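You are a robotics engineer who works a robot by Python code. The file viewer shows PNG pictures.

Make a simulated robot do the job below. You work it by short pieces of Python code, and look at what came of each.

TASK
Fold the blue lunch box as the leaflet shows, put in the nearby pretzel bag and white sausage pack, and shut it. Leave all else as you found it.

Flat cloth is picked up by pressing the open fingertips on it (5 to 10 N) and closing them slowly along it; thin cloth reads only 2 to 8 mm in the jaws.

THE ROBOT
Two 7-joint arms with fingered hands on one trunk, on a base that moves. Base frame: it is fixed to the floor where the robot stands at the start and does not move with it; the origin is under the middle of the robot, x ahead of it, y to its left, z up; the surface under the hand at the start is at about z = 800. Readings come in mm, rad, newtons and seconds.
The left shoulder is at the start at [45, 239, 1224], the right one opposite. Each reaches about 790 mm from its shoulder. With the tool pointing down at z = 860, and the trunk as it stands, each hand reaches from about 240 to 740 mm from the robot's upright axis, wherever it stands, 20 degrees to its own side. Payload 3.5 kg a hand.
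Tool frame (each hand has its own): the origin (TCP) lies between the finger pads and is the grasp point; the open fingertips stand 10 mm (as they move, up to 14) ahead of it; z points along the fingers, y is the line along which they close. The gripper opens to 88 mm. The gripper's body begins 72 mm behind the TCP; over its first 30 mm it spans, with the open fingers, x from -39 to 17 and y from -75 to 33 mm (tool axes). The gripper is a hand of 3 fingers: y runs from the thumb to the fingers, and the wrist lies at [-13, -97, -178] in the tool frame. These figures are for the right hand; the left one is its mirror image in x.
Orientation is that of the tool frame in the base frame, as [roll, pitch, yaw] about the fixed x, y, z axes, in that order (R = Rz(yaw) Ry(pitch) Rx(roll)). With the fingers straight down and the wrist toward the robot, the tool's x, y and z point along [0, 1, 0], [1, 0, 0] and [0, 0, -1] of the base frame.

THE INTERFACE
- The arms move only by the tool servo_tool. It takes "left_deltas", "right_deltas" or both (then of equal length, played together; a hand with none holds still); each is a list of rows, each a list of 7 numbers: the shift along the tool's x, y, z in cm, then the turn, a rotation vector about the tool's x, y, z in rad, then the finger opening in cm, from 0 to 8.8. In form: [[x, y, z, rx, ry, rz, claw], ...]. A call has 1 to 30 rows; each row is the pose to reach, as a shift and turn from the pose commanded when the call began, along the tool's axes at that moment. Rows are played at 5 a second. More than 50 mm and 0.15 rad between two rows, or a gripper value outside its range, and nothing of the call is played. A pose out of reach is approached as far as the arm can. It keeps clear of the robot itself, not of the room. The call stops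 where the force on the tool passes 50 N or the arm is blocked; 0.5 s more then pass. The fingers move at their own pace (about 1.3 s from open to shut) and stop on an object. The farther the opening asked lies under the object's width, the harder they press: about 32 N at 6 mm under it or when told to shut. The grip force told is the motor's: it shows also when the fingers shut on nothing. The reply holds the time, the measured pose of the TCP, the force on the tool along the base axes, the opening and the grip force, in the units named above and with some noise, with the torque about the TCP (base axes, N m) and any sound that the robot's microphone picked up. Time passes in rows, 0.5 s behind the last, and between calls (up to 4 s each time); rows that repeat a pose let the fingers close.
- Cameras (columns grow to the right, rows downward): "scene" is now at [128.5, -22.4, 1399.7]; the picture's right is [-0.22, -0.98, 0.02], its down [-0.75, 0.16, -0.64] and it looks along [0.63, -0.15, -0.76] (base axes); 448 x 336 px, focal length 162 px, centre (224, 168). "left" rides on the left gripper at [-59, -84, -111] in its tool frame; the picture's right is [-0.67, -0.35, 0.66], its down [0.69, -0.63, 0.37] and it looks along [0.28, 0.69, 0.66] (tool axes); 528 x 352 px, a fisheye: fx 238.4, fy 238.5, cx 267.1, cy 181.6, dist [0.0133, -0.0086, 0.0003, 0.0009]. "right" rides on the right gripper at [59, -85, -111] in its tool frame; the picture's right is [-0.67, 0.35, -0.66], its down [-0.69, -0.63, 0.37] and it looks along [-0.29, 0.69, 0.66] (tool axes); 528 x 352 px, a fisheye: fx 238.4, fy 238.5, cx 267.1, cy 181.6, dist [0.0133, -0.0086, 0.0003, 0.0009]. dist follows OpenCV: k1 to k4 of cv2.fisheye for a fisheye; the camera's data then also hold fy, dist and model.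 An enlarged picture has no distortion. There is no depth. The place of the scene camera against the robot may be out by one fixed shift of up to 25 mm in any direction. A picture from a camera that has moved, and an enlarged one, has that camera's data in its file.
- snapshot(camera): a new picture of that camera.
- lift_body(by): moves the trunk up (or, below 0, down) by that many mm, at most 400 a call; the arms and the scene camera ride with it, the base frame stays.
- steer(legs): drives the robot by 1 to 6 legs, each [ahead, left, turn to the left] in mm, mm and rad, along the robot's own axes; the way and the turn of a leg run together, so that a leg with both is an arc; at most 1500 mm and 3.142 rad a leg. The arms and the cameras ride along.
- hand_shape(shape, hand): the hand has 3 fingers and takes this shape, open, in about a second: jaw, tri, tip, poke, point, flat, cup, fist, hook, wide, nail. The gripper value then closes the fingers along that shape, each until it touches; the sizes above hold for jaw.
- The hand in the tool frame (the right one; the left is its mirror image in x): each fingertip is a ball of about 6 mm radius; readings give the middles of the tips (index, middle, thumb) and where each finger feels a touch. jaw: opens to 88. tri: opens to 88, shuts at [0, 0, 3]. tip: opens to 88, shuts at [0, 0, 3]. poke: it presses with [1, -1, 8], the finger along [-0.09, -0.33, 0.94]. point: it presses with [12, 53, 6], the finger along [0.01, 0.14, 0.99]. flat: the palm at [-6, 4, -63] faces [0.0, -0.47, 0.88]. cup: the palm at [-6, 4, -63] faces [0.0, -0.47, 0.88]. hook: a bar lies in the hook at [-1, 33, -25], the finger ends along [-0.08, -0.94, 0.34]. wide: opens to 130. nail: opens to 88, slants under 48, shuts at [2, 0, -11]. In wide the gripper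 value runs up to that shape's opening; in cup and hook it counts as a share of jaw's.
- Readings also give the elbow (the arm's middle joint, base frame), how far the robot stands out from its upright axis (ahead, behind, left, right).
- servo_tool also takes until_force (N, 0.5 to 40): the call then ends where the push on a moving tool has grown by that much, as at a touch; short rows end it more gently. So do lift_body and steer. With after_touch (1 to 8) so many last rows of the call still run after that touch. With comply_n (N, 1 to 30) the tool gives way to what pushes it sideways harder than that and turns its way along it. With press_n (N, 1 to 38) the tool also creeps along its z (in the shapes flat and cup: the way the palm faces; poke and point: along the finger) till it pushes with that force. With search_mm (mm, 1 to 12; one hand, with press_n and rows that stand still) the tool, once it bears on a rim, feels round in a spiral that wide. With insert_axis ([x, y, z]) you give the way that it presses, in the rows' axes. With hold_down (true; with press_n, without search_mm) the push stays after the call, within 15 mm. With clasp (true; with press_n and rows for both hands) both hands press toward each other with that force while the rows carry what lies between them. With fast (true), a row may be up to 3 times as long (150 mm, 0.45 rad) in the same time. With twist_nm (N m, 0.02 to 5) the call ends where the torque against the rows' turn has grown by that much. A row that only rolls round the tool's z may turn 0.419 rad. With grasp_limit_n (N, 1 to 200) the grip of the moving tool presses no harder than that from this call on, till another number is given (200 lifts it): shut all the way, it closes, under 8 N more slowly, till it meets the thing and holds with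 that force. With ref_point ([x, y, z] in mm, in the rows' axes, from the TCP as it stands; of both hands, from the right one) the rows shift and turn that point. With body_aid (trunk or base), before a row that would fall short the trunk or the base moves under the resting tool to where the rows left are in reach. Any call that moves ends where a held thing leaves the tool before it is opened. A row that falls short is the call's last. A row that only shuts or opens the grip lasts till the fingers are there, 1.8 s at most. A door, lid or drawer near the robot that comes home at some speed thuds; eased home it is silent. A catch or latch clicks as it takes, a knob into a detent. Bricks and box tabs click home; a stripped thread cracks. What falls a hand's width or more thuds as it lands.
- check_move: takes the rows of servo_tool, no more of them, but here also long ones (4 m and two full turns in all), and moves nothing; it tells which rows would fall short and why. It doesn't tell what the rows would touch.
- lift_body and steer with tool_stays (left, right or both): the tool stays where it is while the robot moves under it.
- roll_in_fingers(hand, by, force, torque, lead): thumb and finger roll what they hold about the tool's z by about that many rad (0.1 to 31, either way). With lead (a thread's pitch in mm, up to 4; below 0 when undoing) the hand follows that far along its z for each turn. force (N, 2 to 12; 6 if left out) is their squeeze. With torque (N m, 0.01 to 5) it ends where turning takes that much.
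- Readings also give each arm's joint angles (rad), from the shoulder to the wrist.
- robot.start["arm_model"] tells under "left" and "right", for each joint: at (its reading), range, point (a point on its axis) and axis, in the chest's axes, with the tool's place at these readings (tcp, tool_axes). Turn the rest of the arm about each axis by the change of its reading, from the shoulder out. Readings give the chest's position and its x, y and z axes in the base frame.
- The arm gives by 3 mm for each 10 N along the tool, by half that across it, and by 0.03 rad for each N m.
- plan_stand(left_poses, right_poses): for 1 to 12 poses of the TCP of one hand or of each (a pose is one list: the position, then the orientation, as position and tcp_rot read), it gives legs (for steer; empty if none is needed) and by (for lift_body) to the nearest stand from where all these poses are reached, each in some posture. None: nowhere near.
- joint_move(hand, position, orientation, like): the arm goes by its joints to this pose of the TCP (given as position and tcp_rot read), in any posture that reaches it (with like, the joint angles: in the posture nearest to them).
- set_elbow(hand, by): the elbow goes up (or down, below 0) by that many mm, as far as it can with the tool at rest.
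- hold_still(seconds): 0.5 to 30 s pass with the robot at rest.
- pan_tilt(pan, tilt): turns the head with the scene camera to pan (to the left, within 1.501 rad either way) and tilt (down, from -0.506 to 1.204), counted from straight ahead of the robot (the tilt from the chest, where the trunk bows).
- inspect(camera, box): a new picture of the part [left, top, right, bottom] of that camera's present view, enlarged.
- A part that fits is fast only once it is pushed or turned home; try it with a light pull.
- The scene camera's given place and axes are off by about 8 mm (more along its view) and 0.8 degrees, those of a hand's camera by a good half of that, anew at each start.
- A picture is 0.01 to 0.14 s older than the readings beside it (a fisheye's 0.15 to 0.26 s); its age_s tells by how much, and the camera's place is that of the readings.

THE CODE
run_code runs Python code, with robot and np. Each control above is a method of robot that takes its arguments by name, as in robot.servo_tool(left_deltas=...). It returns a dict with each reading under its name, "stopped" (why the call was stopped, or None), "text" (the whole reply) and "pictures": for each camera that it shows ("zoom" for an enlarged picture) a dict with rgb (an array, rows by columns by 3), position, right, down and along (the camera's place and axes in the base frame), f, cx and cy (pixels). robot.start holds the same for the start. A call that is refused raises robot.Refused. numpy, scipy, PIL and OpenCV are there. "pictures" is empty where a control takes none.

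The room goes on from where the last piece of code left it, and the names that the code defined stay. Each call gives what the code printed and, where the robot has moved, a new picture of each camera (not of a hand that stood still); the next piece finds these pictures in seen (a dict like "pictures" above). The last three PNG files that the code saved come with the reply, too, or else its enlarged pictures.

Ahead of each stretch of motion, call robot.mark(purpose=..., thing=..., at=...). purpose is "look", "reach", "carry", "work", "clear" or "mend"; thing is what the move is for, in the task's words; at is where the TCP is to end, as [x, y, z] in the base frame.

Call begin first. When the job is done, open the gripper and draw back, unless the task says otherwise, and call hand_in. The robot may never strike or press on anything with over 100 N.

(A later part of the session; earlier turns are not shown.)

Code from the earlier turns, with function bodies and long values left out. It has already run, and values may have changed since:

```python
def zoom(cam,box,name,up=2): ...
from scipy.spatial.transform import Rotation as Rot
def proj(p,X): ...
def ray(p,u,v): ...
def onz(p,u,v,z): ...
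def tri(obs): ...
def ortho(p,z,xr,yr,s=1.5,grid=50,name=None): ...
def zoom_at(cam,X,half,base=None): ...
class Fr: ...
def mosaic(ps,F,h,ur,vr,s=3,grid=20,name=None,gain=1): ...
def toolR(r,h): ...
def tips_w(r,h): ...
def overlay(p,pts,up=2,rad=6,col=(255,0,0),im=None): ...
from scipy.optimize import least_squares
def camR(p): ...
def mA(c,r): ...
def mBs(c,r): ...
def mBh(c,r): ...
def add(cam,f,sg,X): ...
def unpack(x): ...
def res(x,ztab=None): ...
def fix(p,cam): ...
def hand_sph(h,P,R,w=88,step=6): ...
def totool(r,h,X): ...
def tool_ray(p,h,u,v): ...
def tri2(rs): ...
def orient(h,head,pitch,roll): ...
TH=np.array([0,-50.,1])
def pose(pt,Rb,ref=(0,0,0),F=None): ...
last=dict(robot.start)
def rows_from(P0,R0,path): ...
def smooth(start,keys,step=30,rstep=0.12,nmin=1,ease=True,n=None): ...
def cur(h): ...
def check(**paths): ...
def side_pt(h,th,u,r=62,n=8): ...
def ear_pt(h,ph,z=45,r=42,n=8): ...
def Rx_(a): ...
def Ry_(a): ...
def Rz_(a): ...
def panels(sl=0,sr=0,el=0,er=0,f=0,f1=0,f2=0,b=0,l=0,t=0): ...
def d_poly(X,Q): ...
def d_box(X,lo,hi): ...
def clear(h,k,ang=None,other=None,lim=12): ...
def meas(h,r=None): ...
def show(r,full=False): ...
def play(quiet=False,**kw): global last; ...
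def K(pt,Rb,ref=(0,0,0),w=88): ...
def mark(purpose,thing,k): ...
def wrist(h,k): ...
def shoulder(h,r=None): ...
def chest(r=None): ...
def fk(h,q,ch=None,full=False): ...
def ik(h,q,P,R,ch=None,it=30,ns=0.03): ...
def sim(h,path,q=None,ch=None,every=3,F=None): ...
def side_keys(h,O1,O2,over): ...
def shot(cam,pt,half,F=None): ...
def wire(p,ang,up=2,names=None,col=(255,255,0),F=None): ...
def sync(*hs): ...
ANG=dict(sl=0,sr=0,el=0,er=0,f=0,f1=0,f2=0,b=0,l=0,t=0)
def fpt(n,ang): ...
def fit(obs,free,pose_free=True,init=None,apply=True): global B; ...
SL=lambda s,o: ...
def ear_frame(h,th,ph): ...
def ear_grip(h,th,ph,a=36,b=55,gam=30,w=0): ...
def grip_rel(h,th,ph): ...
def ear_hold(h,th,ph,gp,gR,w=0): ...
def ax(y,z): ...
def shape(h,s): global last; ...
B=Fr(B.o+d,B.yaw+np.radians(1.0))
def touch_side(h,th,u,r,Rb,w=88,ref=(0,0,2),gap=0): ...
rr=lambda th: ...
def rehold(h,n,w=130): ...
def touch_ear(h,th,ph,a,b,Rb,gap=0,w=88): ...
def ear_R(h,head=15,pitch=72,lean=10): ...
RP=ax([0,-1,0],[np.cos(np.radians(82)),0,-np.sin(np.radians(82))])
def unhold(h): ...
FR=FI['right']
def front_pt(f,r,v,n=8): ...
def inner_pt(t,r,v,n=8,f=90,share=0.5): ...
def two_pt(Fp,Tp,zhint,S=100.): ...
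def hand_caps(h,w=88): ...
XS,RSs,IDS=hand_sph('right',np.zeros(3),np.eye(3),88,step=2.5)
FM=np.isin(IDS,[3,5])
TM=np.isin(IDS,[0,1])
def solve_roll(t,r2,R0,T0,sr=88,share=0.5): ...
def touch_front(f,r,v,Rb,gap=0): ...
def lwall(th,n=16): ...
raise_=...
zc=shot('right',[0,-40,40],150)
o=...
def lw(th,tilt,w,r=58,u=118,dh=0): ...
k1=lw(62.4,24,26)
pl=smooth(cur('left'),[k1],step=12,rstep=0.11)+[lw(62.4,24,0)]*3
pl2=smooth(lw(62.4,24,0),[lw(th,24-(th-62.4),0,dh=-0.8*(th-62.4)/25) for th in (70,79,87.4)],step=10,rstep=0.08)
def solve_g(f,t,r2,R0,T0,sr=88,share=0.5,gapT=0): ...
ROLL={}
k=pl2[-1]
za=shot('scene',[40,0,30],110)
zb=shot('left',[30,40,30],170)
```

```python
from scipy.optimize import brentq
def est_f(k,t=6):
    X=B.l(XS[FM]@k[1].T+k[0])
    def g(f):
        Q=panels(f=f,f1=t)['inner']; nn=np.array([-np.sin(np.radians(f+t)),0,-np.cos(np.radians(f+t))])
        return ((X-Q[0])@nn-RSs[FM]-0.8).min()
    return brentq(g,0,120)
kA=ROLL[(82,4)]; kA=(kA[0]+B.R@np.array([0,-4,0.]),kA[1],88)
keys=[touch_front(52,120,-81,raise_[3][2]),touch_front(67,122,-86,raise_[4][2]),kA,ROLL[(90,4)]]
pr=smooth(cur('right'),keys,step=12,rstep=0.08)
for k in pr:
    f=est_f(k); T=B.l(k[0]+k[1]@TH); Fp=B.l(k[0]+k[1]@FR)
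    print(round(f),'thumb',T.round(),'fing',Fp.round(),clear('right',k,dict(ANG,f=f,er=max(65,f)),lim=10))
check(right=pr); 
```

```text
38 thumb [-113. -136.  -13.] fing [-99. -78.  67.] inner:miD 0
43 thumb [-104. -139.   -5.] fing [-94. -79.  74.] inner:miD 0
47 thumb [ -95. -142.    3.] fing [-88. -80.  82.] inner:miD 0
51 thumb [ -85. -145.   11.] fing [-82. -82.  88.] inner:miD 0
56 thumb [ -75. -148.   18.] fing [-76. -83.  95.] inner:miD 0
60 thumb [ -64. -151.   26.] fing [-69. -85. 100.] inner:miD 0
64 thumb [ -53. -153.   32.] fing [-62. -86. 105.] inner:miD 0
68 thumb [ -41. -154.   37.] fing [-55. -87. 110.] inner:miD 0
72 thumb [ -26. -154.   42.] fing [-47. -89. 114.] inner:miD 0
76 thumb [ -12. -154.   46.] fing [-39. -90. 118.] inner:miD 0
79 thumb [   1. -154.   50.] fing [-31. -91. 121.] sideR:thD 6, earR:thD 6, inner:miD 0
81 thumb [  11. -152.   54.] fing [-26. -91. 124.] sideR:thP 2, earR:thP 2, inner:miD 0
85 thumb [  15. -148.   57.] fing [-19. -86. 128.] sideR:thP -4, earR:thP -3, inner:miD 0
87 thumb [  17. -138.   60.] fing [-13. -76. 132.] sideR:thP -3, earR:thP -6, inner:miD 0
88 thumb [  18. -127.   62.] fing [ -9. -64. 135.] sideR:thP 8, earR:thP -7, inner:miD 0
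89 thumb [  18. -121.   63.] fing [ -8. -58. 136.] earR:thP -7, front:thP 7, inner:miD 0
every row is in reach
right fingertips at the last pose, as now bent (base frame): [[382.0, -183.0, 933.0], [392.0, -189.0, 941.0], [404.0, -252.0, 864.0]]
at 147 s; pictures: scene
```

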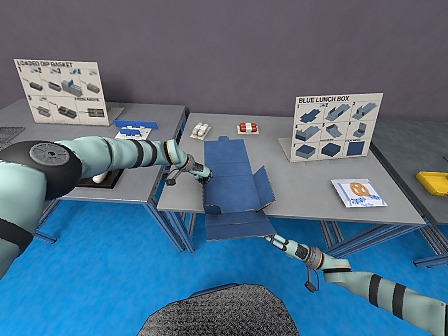

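```python
mark('work','blue lunch box: raise the front wall over the ears',pr[-1]); r=play(right=pr)
ANG.update(f=89,sr=88,el=89,er=89)
za=shot('scene',[40,0,50],110); zb=shot('left',[10,20,60],130); zc=shot('right',[0,-80,60],110)
wire(za,ANG,2).save('a.png'); wire(zb,ANG,2).save('b.png'); wire(zc,ANG,2).save('c.png')
```

```text
t 150.8 stopped: None
  | left_touch: [[-4.5, 0.6, 2.5], [10.0, 1.5, 1.7], [0.0, -2.2, 1.4]]
  | right_touch: [-, [-13.7, 52.5, 9.3], [2.1, -48.4, 4.1]]
  | right joints allow a turn about the tool's z of: [1.92, -1.745]
  left tcp [117.46 115.25  55.43] F [-1.38  1.33 16.5 ] w 0.0 g 31.9 tips [[113.3, 111.5, 51.3], [128.5, 111.6, 54.5], [117.5, 120.6, 54.0]]
  right tcp [  2.49 -90.15  97.53] F [-1.96 -1.97  0.8 ] w 88.4 g 0.0 tips [[-13.6, -55.3, 130.0], [-3.7, -60.9, 138.3], [17.7, -122.1, 60.9]]
at 151 s; pictures: scene, right, a.png, b.png, c.png
```

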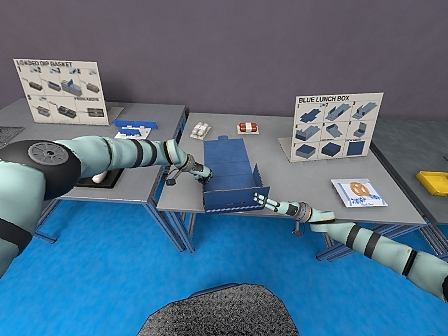

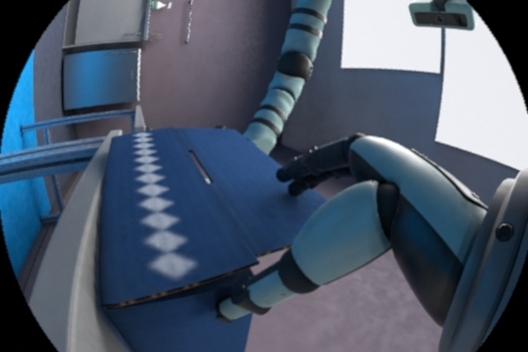

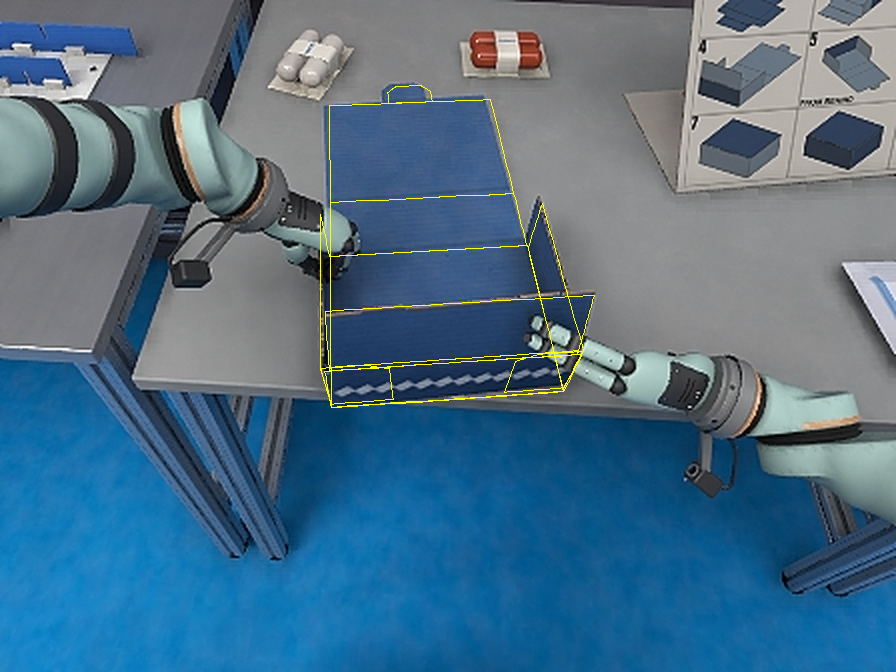

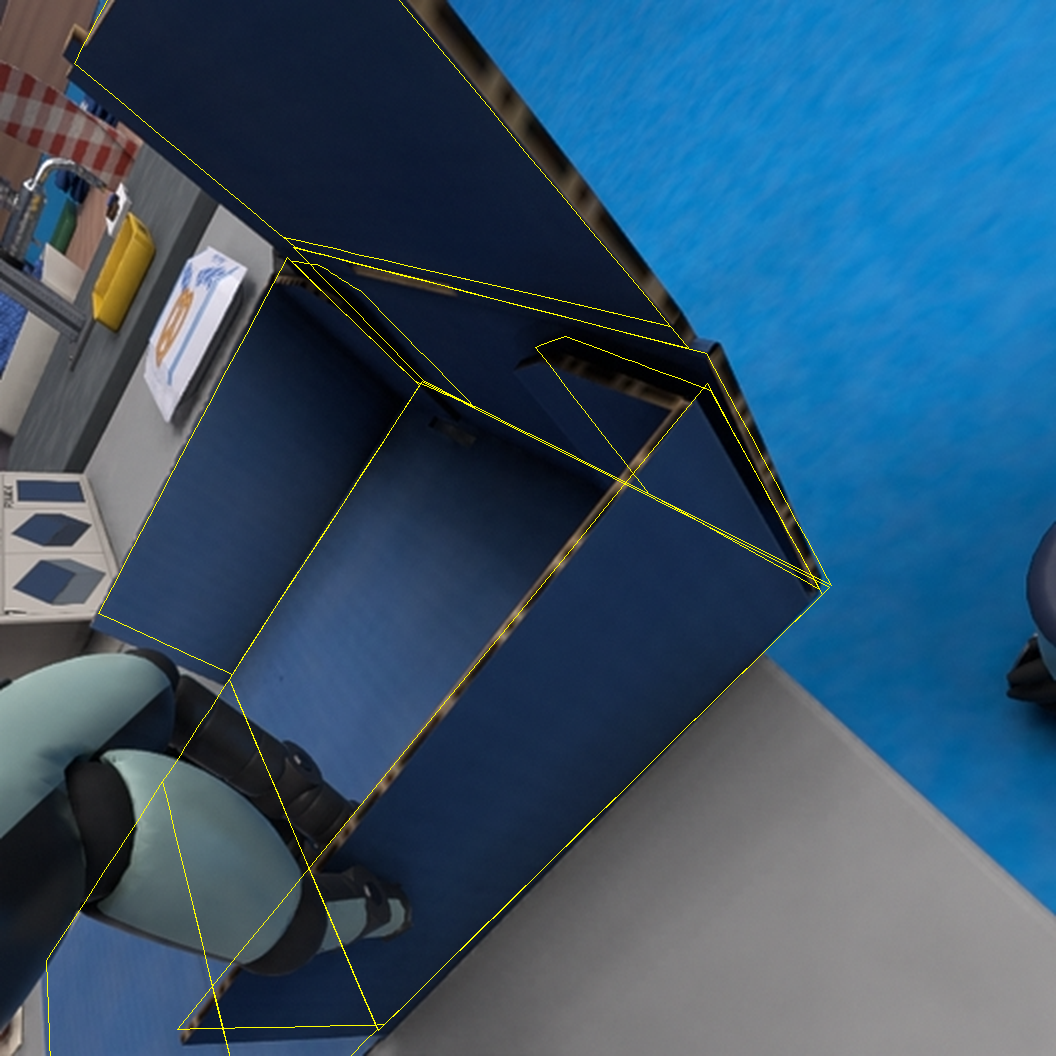

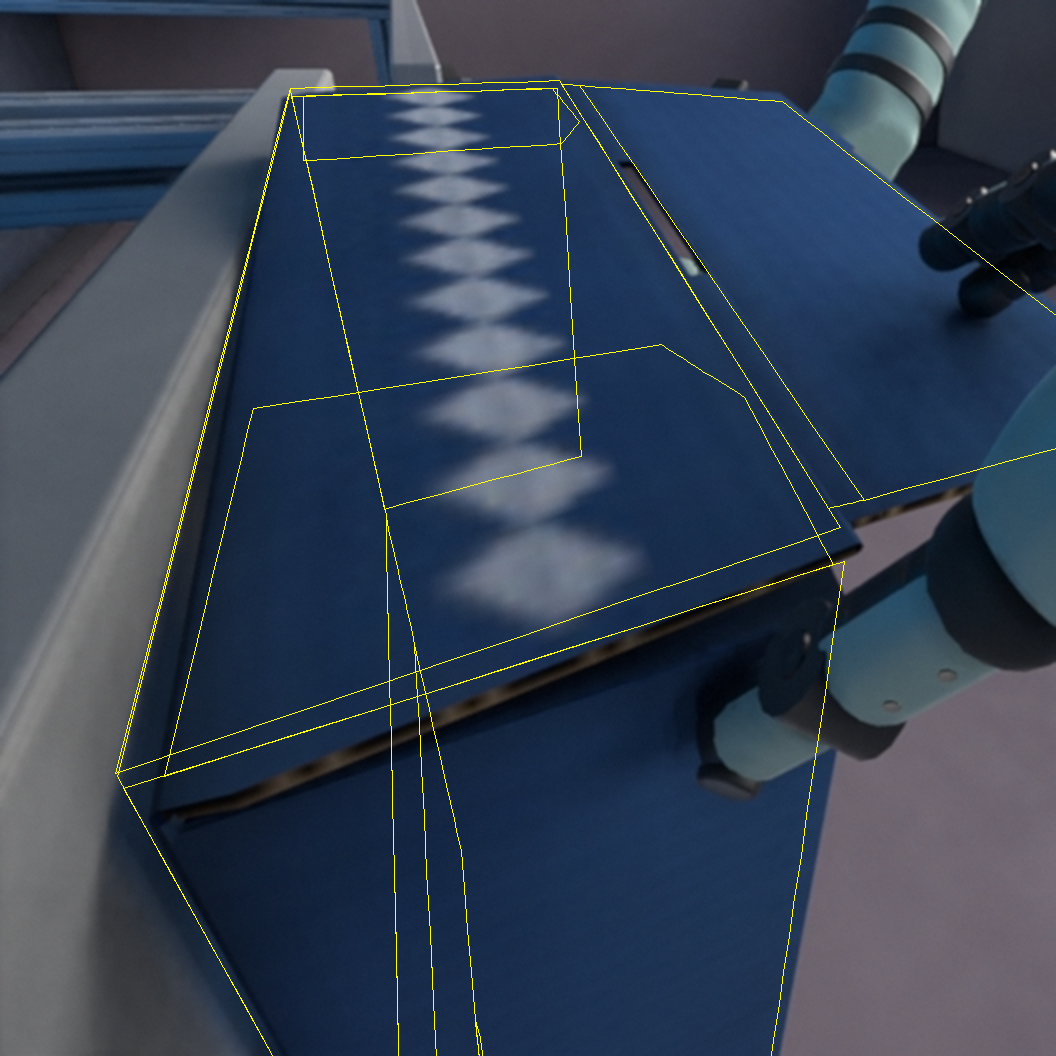

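```python
o=[(zb,685,402,2,('sideL',3)),(zb,186,1042,2,('sideL',2)),(zb,716,345,2,('front',2)),(zb,277,278,2,('sideR',3)),(zb,93,625,2,('sideR',2)),(zb,517,367,2,('earL',3)),
(zc,860,548,2,('front',1)),(za,596,292,2,('inner',1)),(za,324,310,2,('inner',2)),(za,538,196,2,('sideR',2)),(za,488,98,2,('lid',1)),(za,324,105,2,('lid',2))]
F,a=fit(o,['sl','sr','el','f','f1'],apply=False)
wire(zb,a,2,F=F).save('b.png'); wire(zc,a,2,F=F).save('c.png')
z=shot('left',[5,90,70],40); wire(z,None,2).save('a.png')
```

```text
res [0.9 3.1 1.2 1.5 0.7 0.1 2.5 1.1 2.4 2.9 3.5 2.3]
origin in B0 [-34.3  -48.09   0.  ] yaw 9.23 {'sl': np.float64(86.3), 'sr': np.float64(88.9), 'el': np.float64(90.4), 'f': np.float64(85.5), 'f1': np.float64(11.2)}
at 151 s; pictures: b.png, c.png, a.png
```

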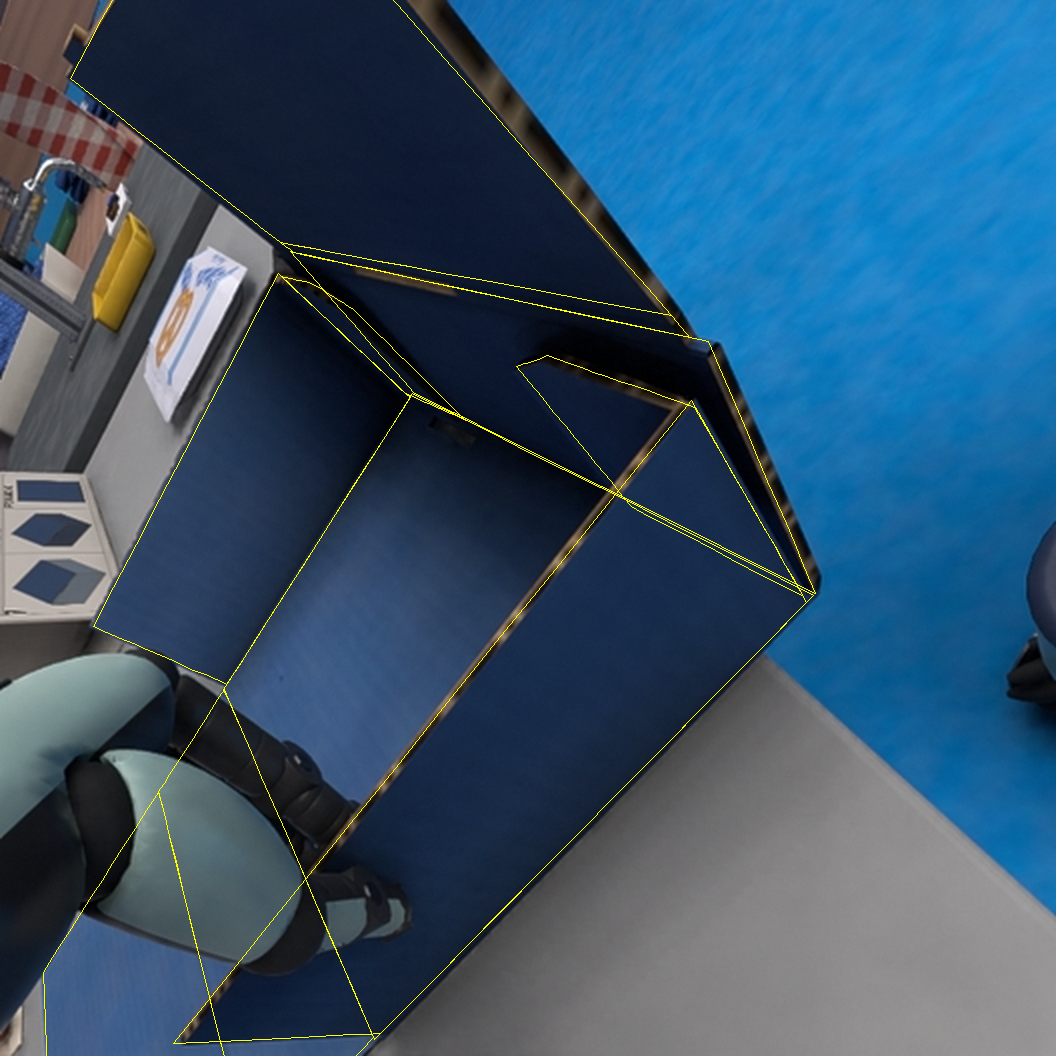

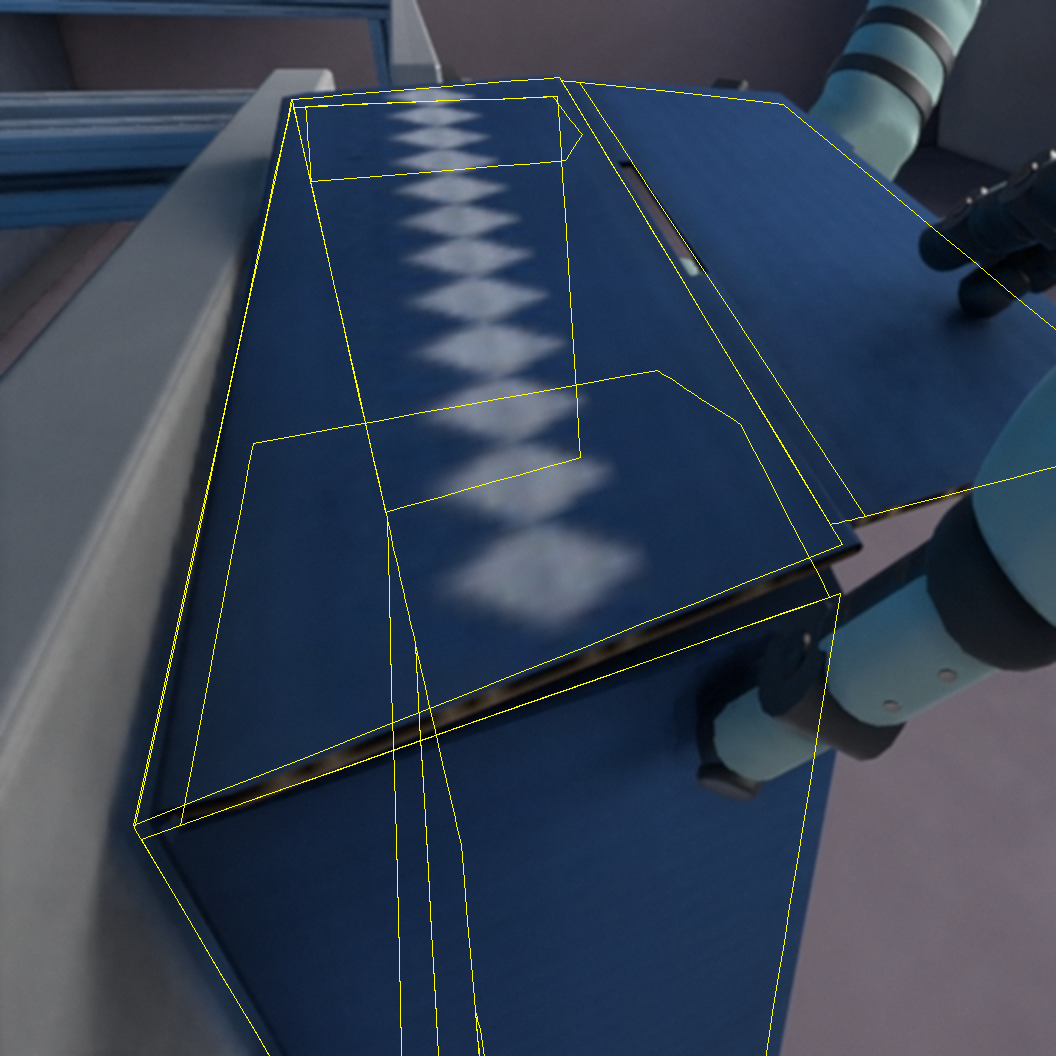

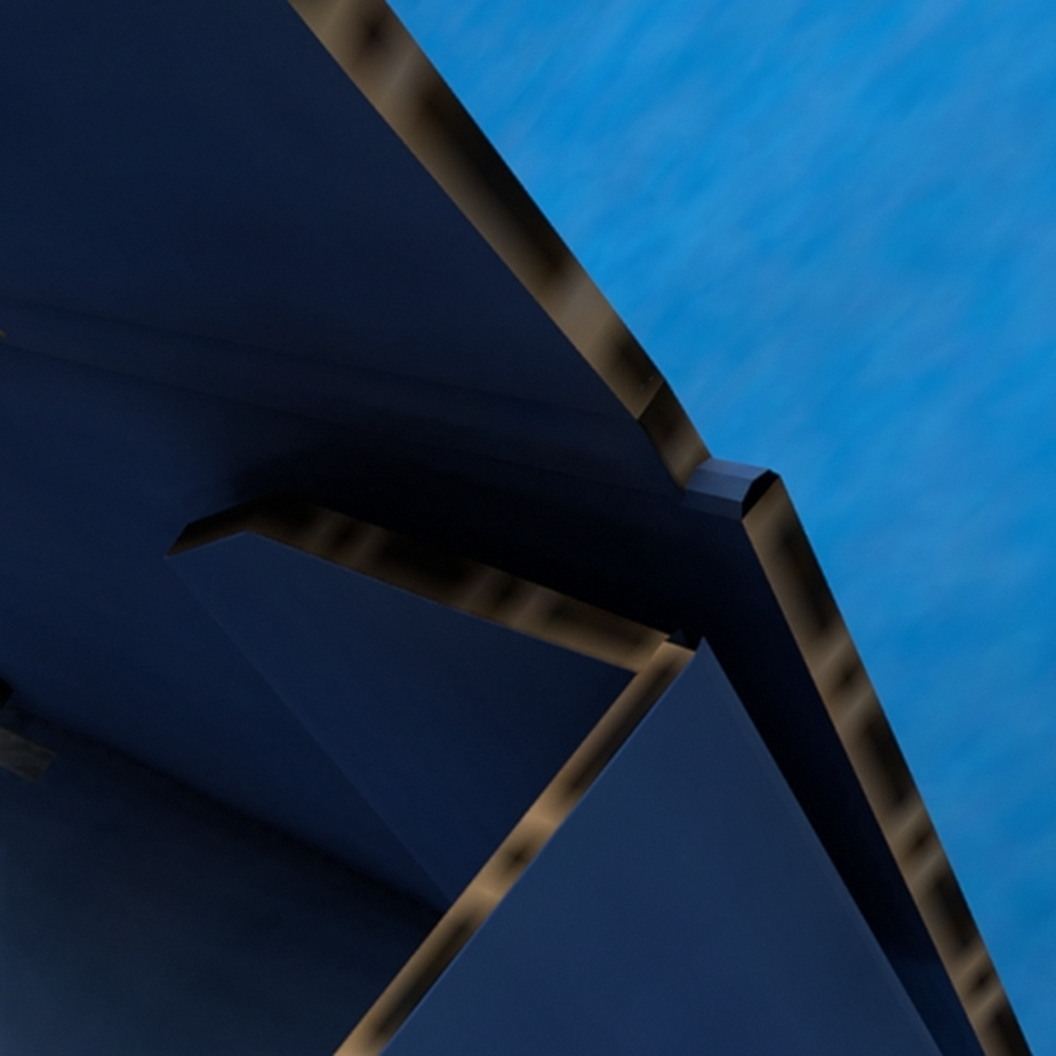

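```python
F,a=fit(o,['sl','sr','el','f','f1'])
RT=[(90,25,54,(.68,.55,-.45),(20,-121,63),88.5),(90,50,54,(.6,.5,-.6),(22,-121,62),88.5),(90,75,54,(.48,.42,-.78),(24,-122,60),88.5),(90,100,54,(.35,.38,-.88),(26,-124,55),88.5),(90,118,52,(.24,.34,-.93),(26,-126,52),88.5)]
def mkroll():
    for f,t,r2,zh,T0,sr in RT:
        k0,Fp=two_pt(inner_pt(t,r2,0,f=f),T0,zh)
        k,Rb,T,fun,A=solve_g(f,t,r2,B.R.T@k0[1],np.array(T0,float),sr); ROLL[(f,t)]=k
mkroll()
pr=smooth(cur('right'),[ROLL[(90,25)],ROLL[(90,50)]],step=8,rstep=0.07)
print(len(pr))
mark('work','blue lunch box: roll the inner wall over the ears',ROLL[(90,118)]); r=play(right=pr)
ANG.update(f=90,f1=25,f2=25)
za=shot('scene',[40,0,50],110); zb=shot('left',[10,20,60],130); zc=shot('right',[0,-80,60],110)
wire(za,ANG,2).save('a.png'); wire(zb,ANG,2).save('b.png'); wire(zc,ANG,2).save('c.png')
```

```text
res [0.9 3.1 1.2 1.5 0.7 0.1 2.5 1.1 2.4 2.9 3.5 2.3]
origin in B0 [-34.3  -48.09   0.  ] yaw 9.23 {'sl': np.float64(86.3), 'sr': np.float64(88.9), 'el': np.float64(90.4), 'f': np.float64(85.5), 'f1': np.float64(11.2)}
8
t 152.9 stopped: None
  | left_touch: [[-5.0, 0.8, 3.3], [10.3, 1.0, 1.8], [-0.4, -2.1, 1.8]]
  | right_touch: [-, [-14.6, 52.8, 8.7], -]
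  | right joints allow a turn about the tool's z of: [1.396, -3.316]
  left tcp [114.   113.13  56.03] F [-1.26 -0.44 18.3 ] w 0.0 g 31.5 tips [[109.7, 109.5, 51.9], [125.0, 109.3, 55.1], [114.1, 118.5, 54.6]]
  right tcp [ 28.2  -85.67  92.83] F [-1.69 -1.1   3.3 ] w 89.5 g 0.2 tips [[32.2, -44.2, 121.0], [46.0, -50.2, 126.8], [22.1, -124.7, 60.7]]
at 153 s; pictures: scene, right, a.png, b.png, c.png
```

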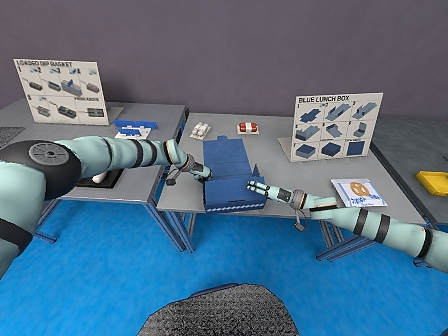

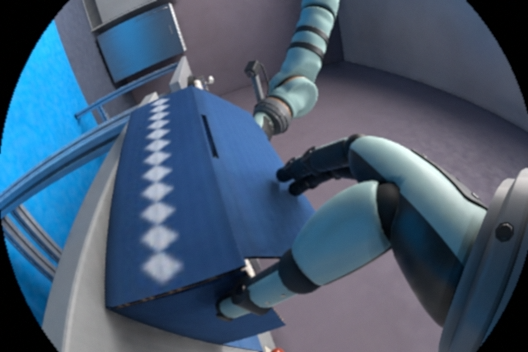

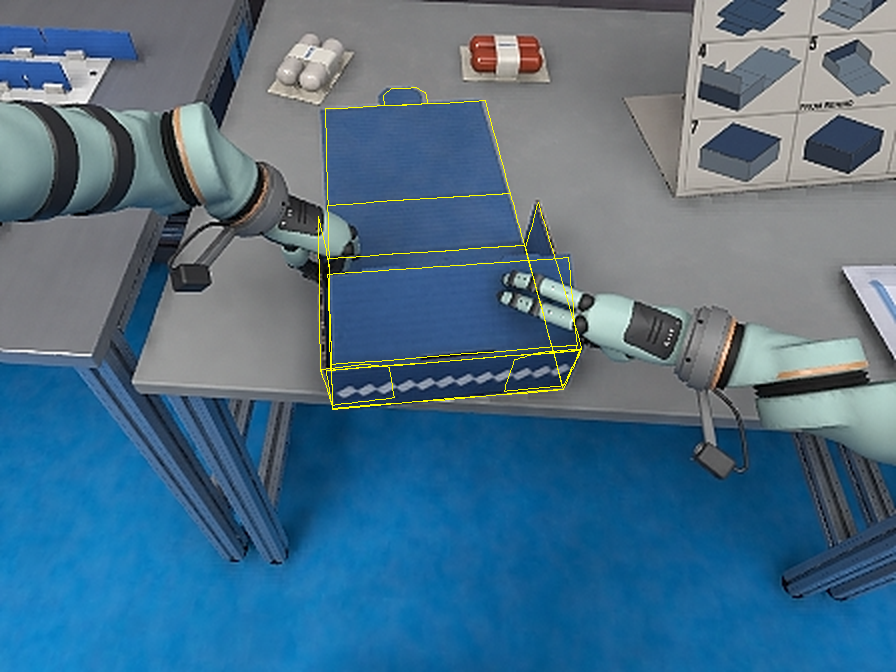

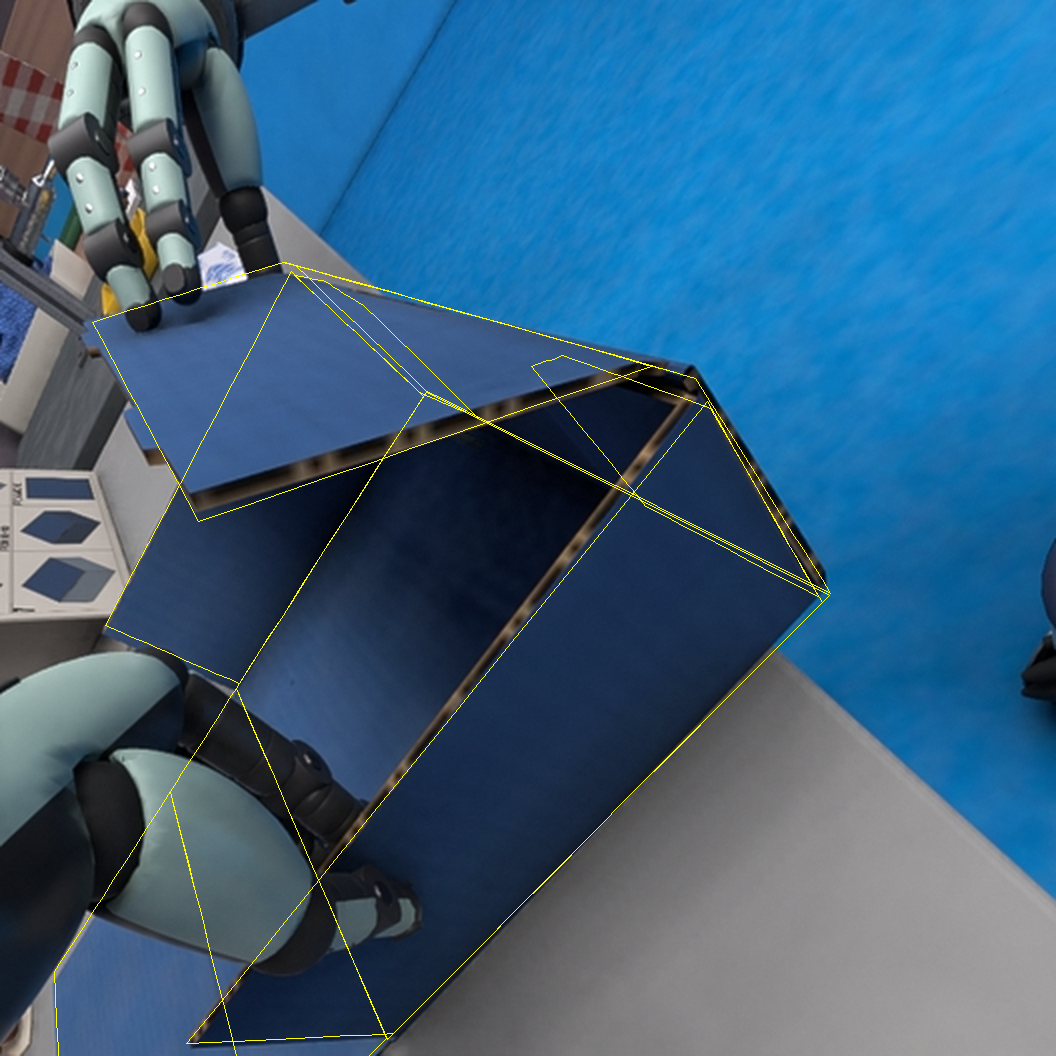

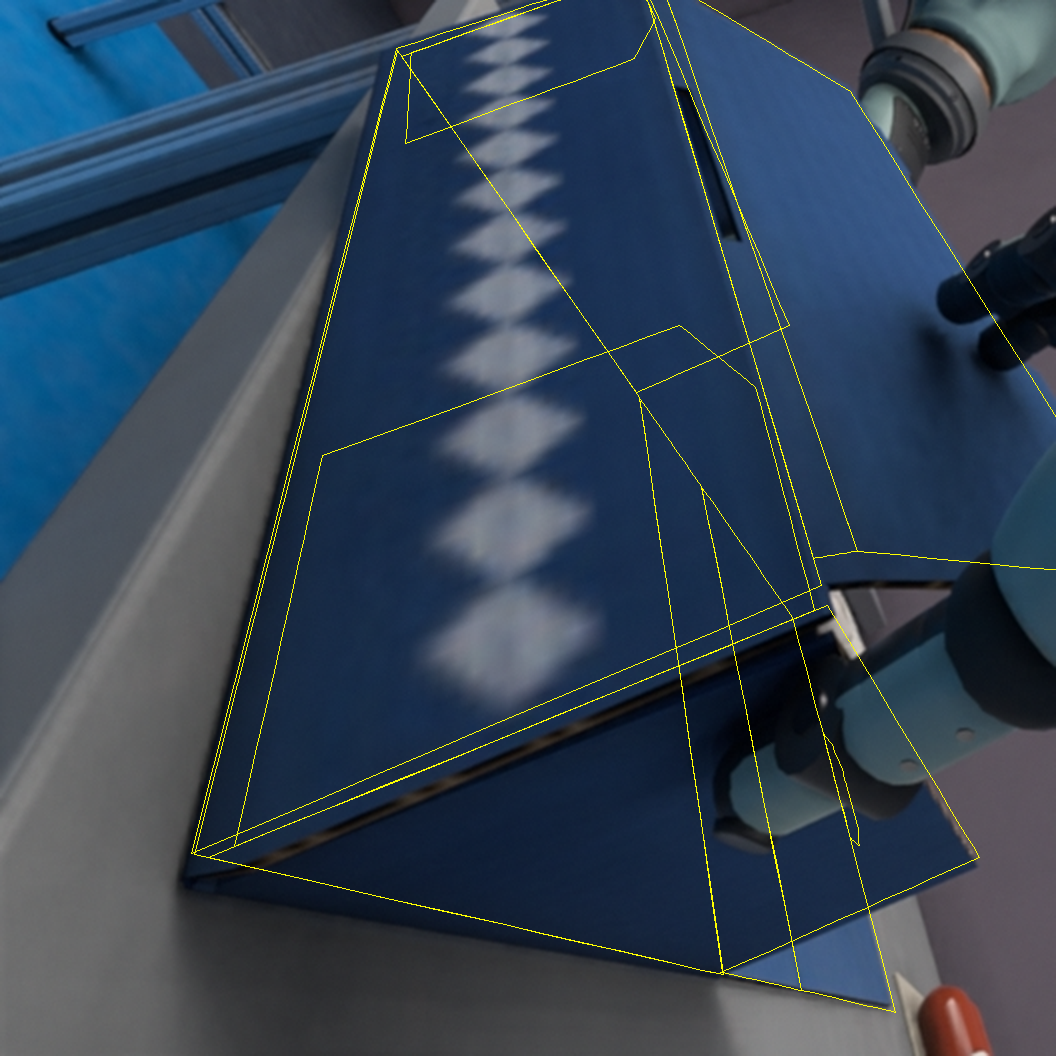

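```python
for t in (55,65,75,90): print(t,clear('left',(*meas('left'),0),dict(ANG,f1=t/2,f2=t/2),lim=20))
pr=smooth(cur('right'),[ROLL[(90,75)],ROLL[(90,100)],ROLL[(90,118)]],step=8,rstep=0.07)
print(len(pr))
r=play(right=pr)
ANG.update(f=90,f1=59,f2=59)
za=shot('scene',[40,0,50],110); zb=shot('left',[10,20,60],130); zc=shot('right',[0,-80,60],110)
wire(za,ANG,2).save('a.png'); wire(zb,ANG,2).save('b.png'); wire(zc,ANG,2).save('c.png')
```

```text
55 sideL:thD -4
65 sideL:thD -4, inner:ixP 16
75 sideL:thD -4, inner:ixP 14
90 sideL:thD -4, inner:ixP 14
11
t 155.6 stopped: None
  | left_touch: [[-5.2, 1.0, 2.9], [9.7, 2.0, 1.8], [0.2, -2.4, 2.2]]
  | right_touch: [[8.4, 51.1, 3.7], -, -]
  | right joints allow a turn about the tool's z of: [2.967, -4.363]
  left tcp [114.13 112.85  55.83] F [-1.81 -1.81 16.2 ] w 0.0 g 32.7 tips [[109.9, 109.2, 51.8], [125.1, 109.0, 54.9], [114.2, 118.2, 54.4]]
  right tcp [ 39.78 -85.67  61.43] F [-0.33  1.17  4.  ] w 89.9 g 0.1 tips [[48.6, -35.5, 68.0], [64.2, -40.9, 68.1], [26.3, -134.1, 53.2]]
at 156 s; pictures: scene, right, a.png, b.png, c.png
```

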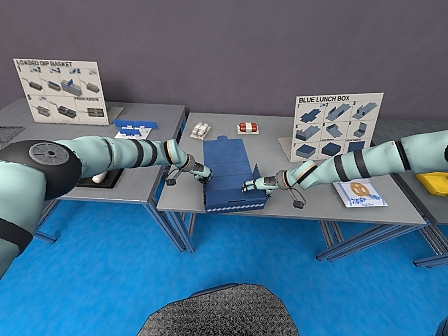

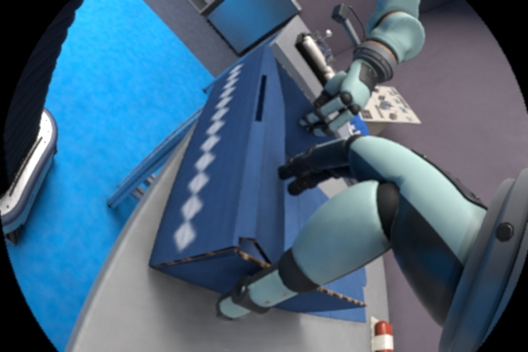

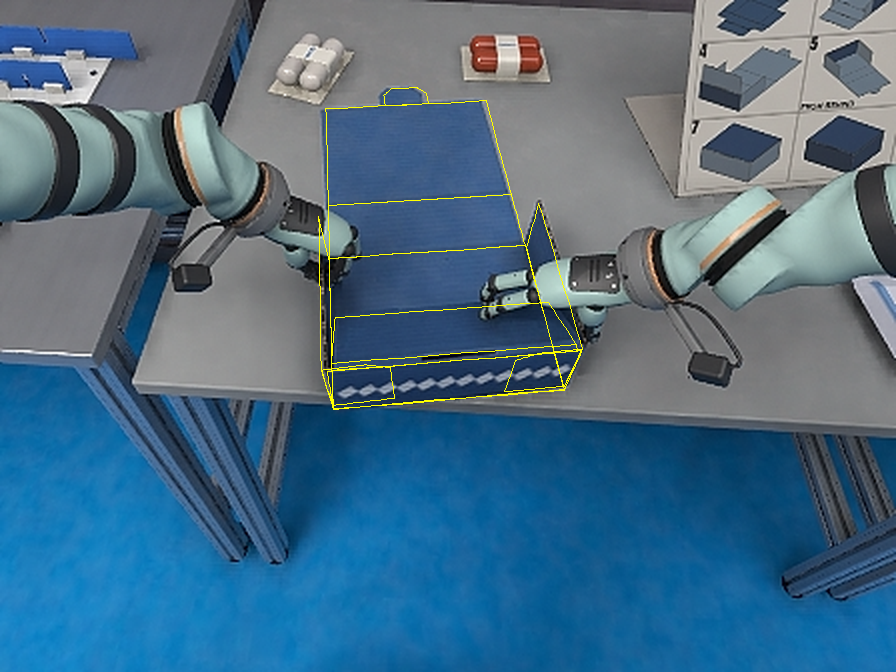

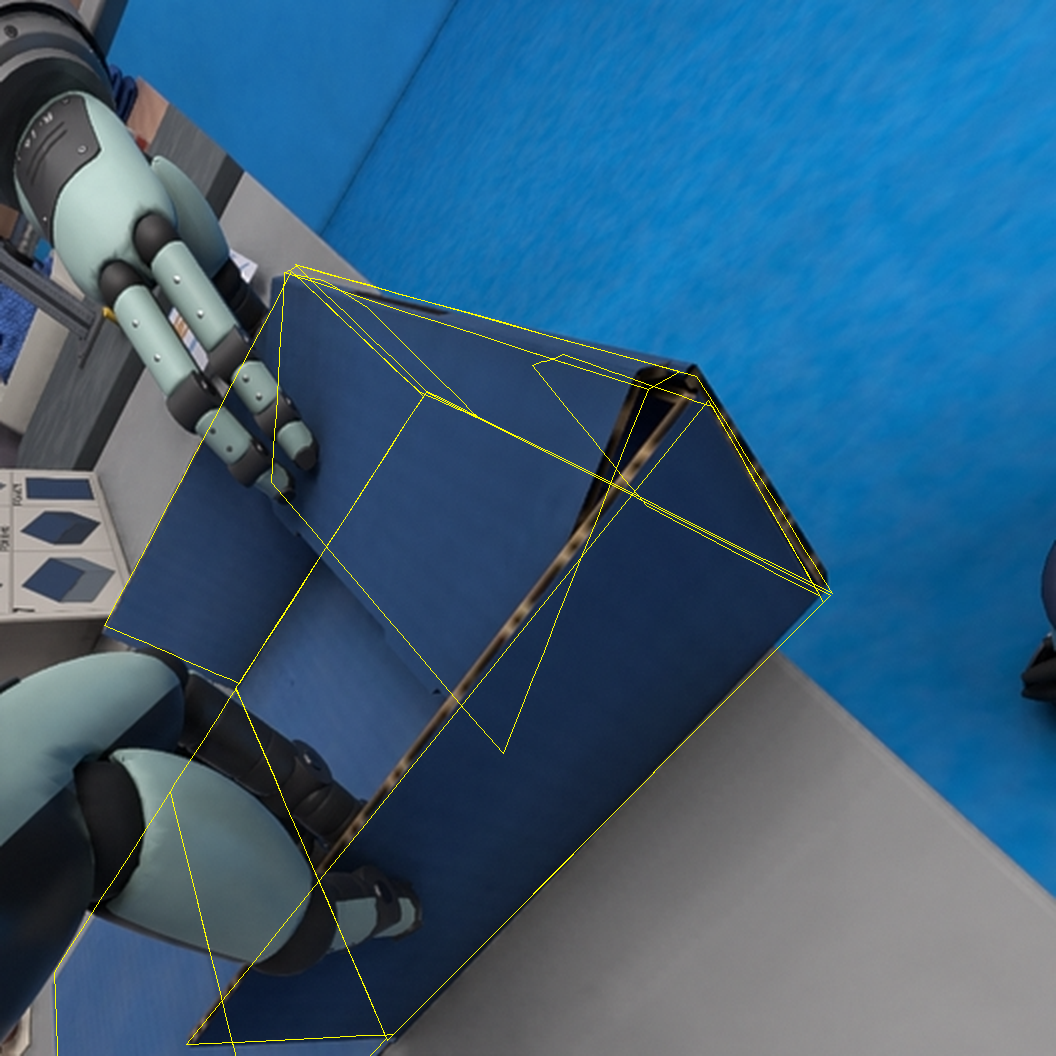

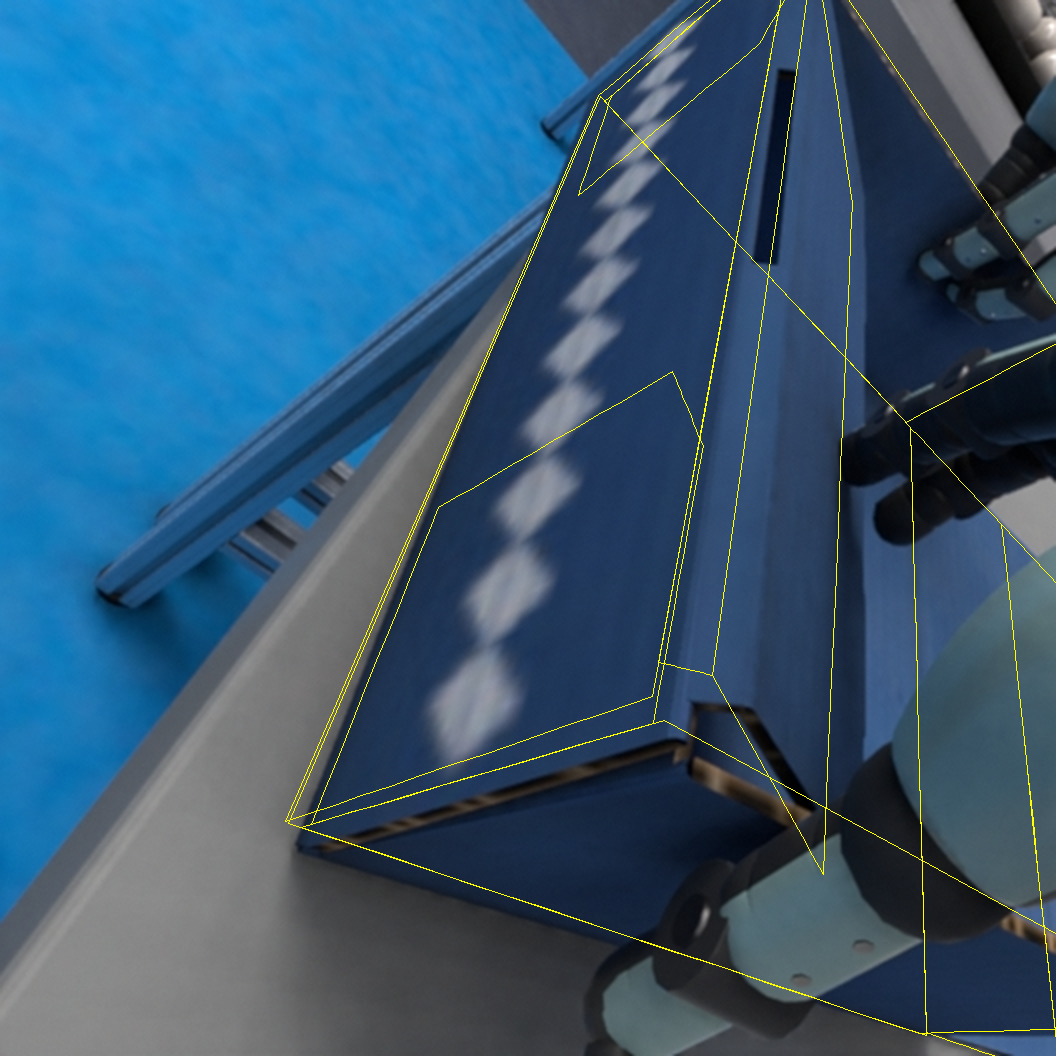

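```python
o=[(zb,688,397,2,('sideL',3)),(zb,192,1040,2,('sideL',2)),(zb,697,372,2,('front',2)),(zb,824,590,2,(-1,113,-0.8)),(zc,685,748,2,(-0.5,-113,78)),(zc,304,848,2,(-1,-113,-0.8)),(za,486,101,2,('lid',1)),(za,322,109,2,('lid',2)),(za,540,202,2,('sideR',2)),(zb,103,625,2,('sideR',2)),(zc,762,262,2,(2,-33,82)),(zc,787,70,2,(2,33,82))]
F,a=fit(o,['sl','sr'])
show(last)
def grip2(Ip,Tp,lean=0,h='right',ref=None):
    """index tip at Ip, thumb tip at Tp; the opening follows"""
    Ip=np.array(Ip,float); Tp=np.array(Tp,float); S=np.linalg.norm(Ip-Tp); w=np.sqrt(S*S-26)-12
    y=(Ip-Tp)/S; Rb=ax(y,np.array([0,0,-1.])-y*(-y[2])+np.cross(y,[0,0,-1.])*lean)
    sx=5 if h=='right' else -5
    Rb=Rb@Rot.from_rotvec([0,0,np.arctan2(sx,w+12)]).as_matrix()
    return K(Ip,Rb,(sx,w/2+6,2),min(w,88))
I0=B.l(tips_w(last,'right'))[0]; print(I0)
def sw(ang,S,hT,dI=(0,0,0)):
    I=I0+dI; dh=hT-I[2]; d=np.sqrt(S*S-dh*dh); a=np.radians(ang); return grip2(I,[I[0]-d*np.cos(a),I[1]-d*np.sin(a),hT])
keys=[sw(69,100,72,(0,-2,-0.5)),sw(55,100,80,(0.5,-3,-1)),sw(38,94,74,(1,-3,-1.5)),sw(20,78,58,(1.5,-2,-2)),sw(4.5,64.5,46,(2,-1,-2.5))]
pr=smooth(cur('right'),keys,step=14,rstep=0.1)
for k in pr:
    w=k[2]; T=B.l(k[0]+k[1]@[0,-w/2-6,1]); I=B.l(k[0]+k[1]@[5,w/2+6,2]); M=B.l(k[0]+k[1]@[-9,w/2+6,3])
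    print(round(w),'thumb',T.round(),'ix',I.round(),'mi',M.round(),clear('right',k,ANG,other=(*meas('left'),0),lim=9))
print((B.R.T@pr[-1][1]).round(2))
check(right=pr); q=sim('right',pr,every=5)
```

```text
res [1.1 1.4 1.6 1.2 2.1 2.5 3.2 2.6 1.  1.2 1.4 1.8]
origin in B0 [-32.83 -50.63   0.  ] yaw 9.96 {'sl': np.float64(86.8), 'sr': np.float64(87.7)}
t 155.6 stopped: None
  | left_touch: [[-5.2, 1.0, 2.9], [9.7, 2.0, 1.8], [0.2, -2.4, 2.2]]
  | right_touch: [[8.4, 51.1, 3.7], -, -]
  | right joints allow a turn about the tool's z of: [2.967, -4.363]
  left tcp [114.53 114.15  55.83] F [-1.83 -1.79 16.2 ] w 0.0 g 32.7 tips [[110.2, 110.6, 51.8], [125.4, 110.2, 54.9], [114.7, 119.5, 54.4]]
  right tcp [ 37.68 -83.41  61.43] F [-0.32  1.17  4.  ] w 89.9 g 0.1 tips [[47.1, -33.4, 68.0], [62.7, -38.9, 68.1], [23.6, -131.6, 53.2]]
[ 47.1  -33.38  67.96]
88 thumb [  21. -129.   57.] ix [ 48. -33.  66.] mi [ 61. -38.  67.] sideR:thP -3, inner:ixD 1
88 thumb [  17. -129.   65.] ix [ 48. -34.  68.] mi [ 61. -39.  68.] sideR:thP -1, inner:ixD 2
88 thumb [  13. -129.   71.] ix [ 47. -35.  68.] mi [ 60. -41.  67.] sideR:thP 2, earR:thD 9, inner:ixD 2
88 thumb [   6. -127.   75.] ix [ 48. -36.  68.] mi [ 60. -43.  67.] sideR:thD 2, earR:thD 5, front:thD 8, strip:thP 7, inner:ixD 2
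88 thumb [  -1. -123.   79.] ix [ 48. -36.  68.] mi [ 59. -44.  67.] sideR:thD 1, earR:thD 2, front:thD 3, strip:thP 5, inner:ixD 2
88 thumb [  -8. -118.   81.] ix [ 48. -36.  67.] mi [ 59. -45.  66.] sideR:thD 4, earR:thD 5, front:thD 3, strip:thD 5, inner:ixD 1
86 thumb [ -15. -112.   80.] ix [ 48. -37.  67.] mi [ 58. -46.  66.] front:thD 7, strip:thD 7, inner:ixD 1
84 thumb [ -20. -105.   78.] ix [ 47. -37.  67.] mi [ 57. -47.  66.] inner:ixD 1
83 thumb [-24. -97.  76.] ix [ 48. -36.  67.] mi [ 56. -48.  66.] inner:ixD 1
80 thumb [-26. -90.  73.] ix [ 48. -36.  67.] mi [ 56. -48.  66.] inner:ixD 1
76 thumb [-26. -81.  69.] ix [ 49. -36.  67.] mi [ 55. -48.  66.] inner:ixD 2
72 thumb [-26. -73.  65.] ix [ 49. -36.  67.] mi [ 54. -49.  66.] inner:ixD 1
68 thumb [-25. -66.  61.] ix [ 49. -35.  66.] mi [ 53. -49.  65.] inner:ixD 1
64 thumb [-24. -59.  57.] ix [ 48. -35.  66.] mi [ 52. -49.  65.] inner:ixD 1
60 thumb [-21. -52.  54.] ix [ 48. -35.  66.] mi [ 51. -49.  65.] inner:ixD 1
57 thumb [-18. -46.  51.] ix [ 49. -35.  66.] mi [ 50. -49.  65.] inner:miD 0
54 thumb [-14. -42.  48.] ix [ 49. -35.  66.] mi [ 50. -48.  64.] front:thD 7, inner:miD -0
52 thumb [-13. -39.  47.] ix [ 49. -34.  65.] mi [ 49. -48.  64.] front:thD 5, inner:miD -1
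[[-0.    0.95  0.3 ]
 [ 1.   -0.    0.02]
 [ 0.02  0.3  -0.95]]
every row is in reach
right fingertips at the last pose, as now bent (base frame): [[471.0, -175.0, 873.0], [469.0, -190.0, 870.0], [373.0, -170.0, 842.0]]
0 [ 1.44  1.21 -2.08  1.85  0.46  0.06  0.74] elbow [-123. -341.  445.] err 0.0 0.00
5 [ 1.7   1.1  -2.28  1.96  0.8  -0.27  1.09] elbow [ -98. -300.  490.] err 0.0 0.00
10 [ 1.25  1.19 -1.77  2.13  0.63 -0.89  1.68] elbow [-127. -345.  410.] err 0.0 0.00
15 [ 0.89  1.02 -1.49  2.18  0.43 -1.52  2.21] elbow [-145. -336.  317.] err 0.0 0.00
17 [ 0.79  0.95 -1.41  2.16  0.39 -1.67  2.28] elbow [-156. -328.  286.] err 0.0 0.00
at 156 s; pictures: scene
```

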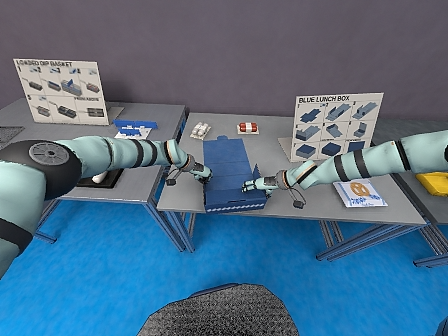

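```python
keys=[sw(69,100,76,(0,-4,-0.5)),sw(55,100,85,(0.5,-5,-1)),sw(38,94,76,(1,-4,-1.5)),sw(20,78,58,(1.5,-2,-2)),sw(4.5,63,46,(2,-1,-2.5))]
pr=smooth(cur('right'),keys,step=14,rstep=0.11)
print(len(pr),[clear('right',k,ANG,lim=5) for k in pr[:9]])
mark('work','blue lunch box: thumb round to the outer wall while the fingers hold the inner wall',pr[-1]); r=play(right=pr)
za=shot('scene',[40,0,50],110); zb=shot('left',[10,20,60],130); zc=shot('right',[10,-60,50],90)
wire(za,ANG,2).save('a.png'); wire(zb,ANG,2).save('b.png'); wire(zc,None,2).save('c.png')
```

```text
17 ['sideR:thP -2, inner:ixD 1', 'sideR:thP 1, inner:ixD 2', 'sideR:thD 5, inner:ixD 2', 'inner:ixD 2', 'sideR:thD 4, inner:ixD 2', 'inner:ixD 1', 'inner:ixD 2', 'inner:ixD 1', 'inner:ixD 1']
t 159.6 stopped: None
  | left_touch: [[-4.8, 0.8, 3.4], [10.0, 0.8, 2.1], [-0.1, -1.7, 2.2]]
  | right_touch: [-, [-10.3, 35.3, 7.6], -]
  | right joints allow a turn about the tool's z of: [1.571, -5.585]
  left tcp [114.74 116.08  56.33] F [-1.26 -0.43 17.8 ] w 0.0 g 31.4 tips [[110.4, 112.5, 52.3], [125.7, 112.1, 55.4], [114.9, 121.4, 54.9]]
  right tcp [ 20.52 -39.61  55.83] F [0.4  0.04 1.5 ] w 68.0 g 5.0 tips [[64.2, -35.6, 66.4], [57.9, -49.7, 64.7], [-15.9, -39.6, 41.4]]
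at 160 s; pictures: scene, right, a.png, b.png, c.png
```

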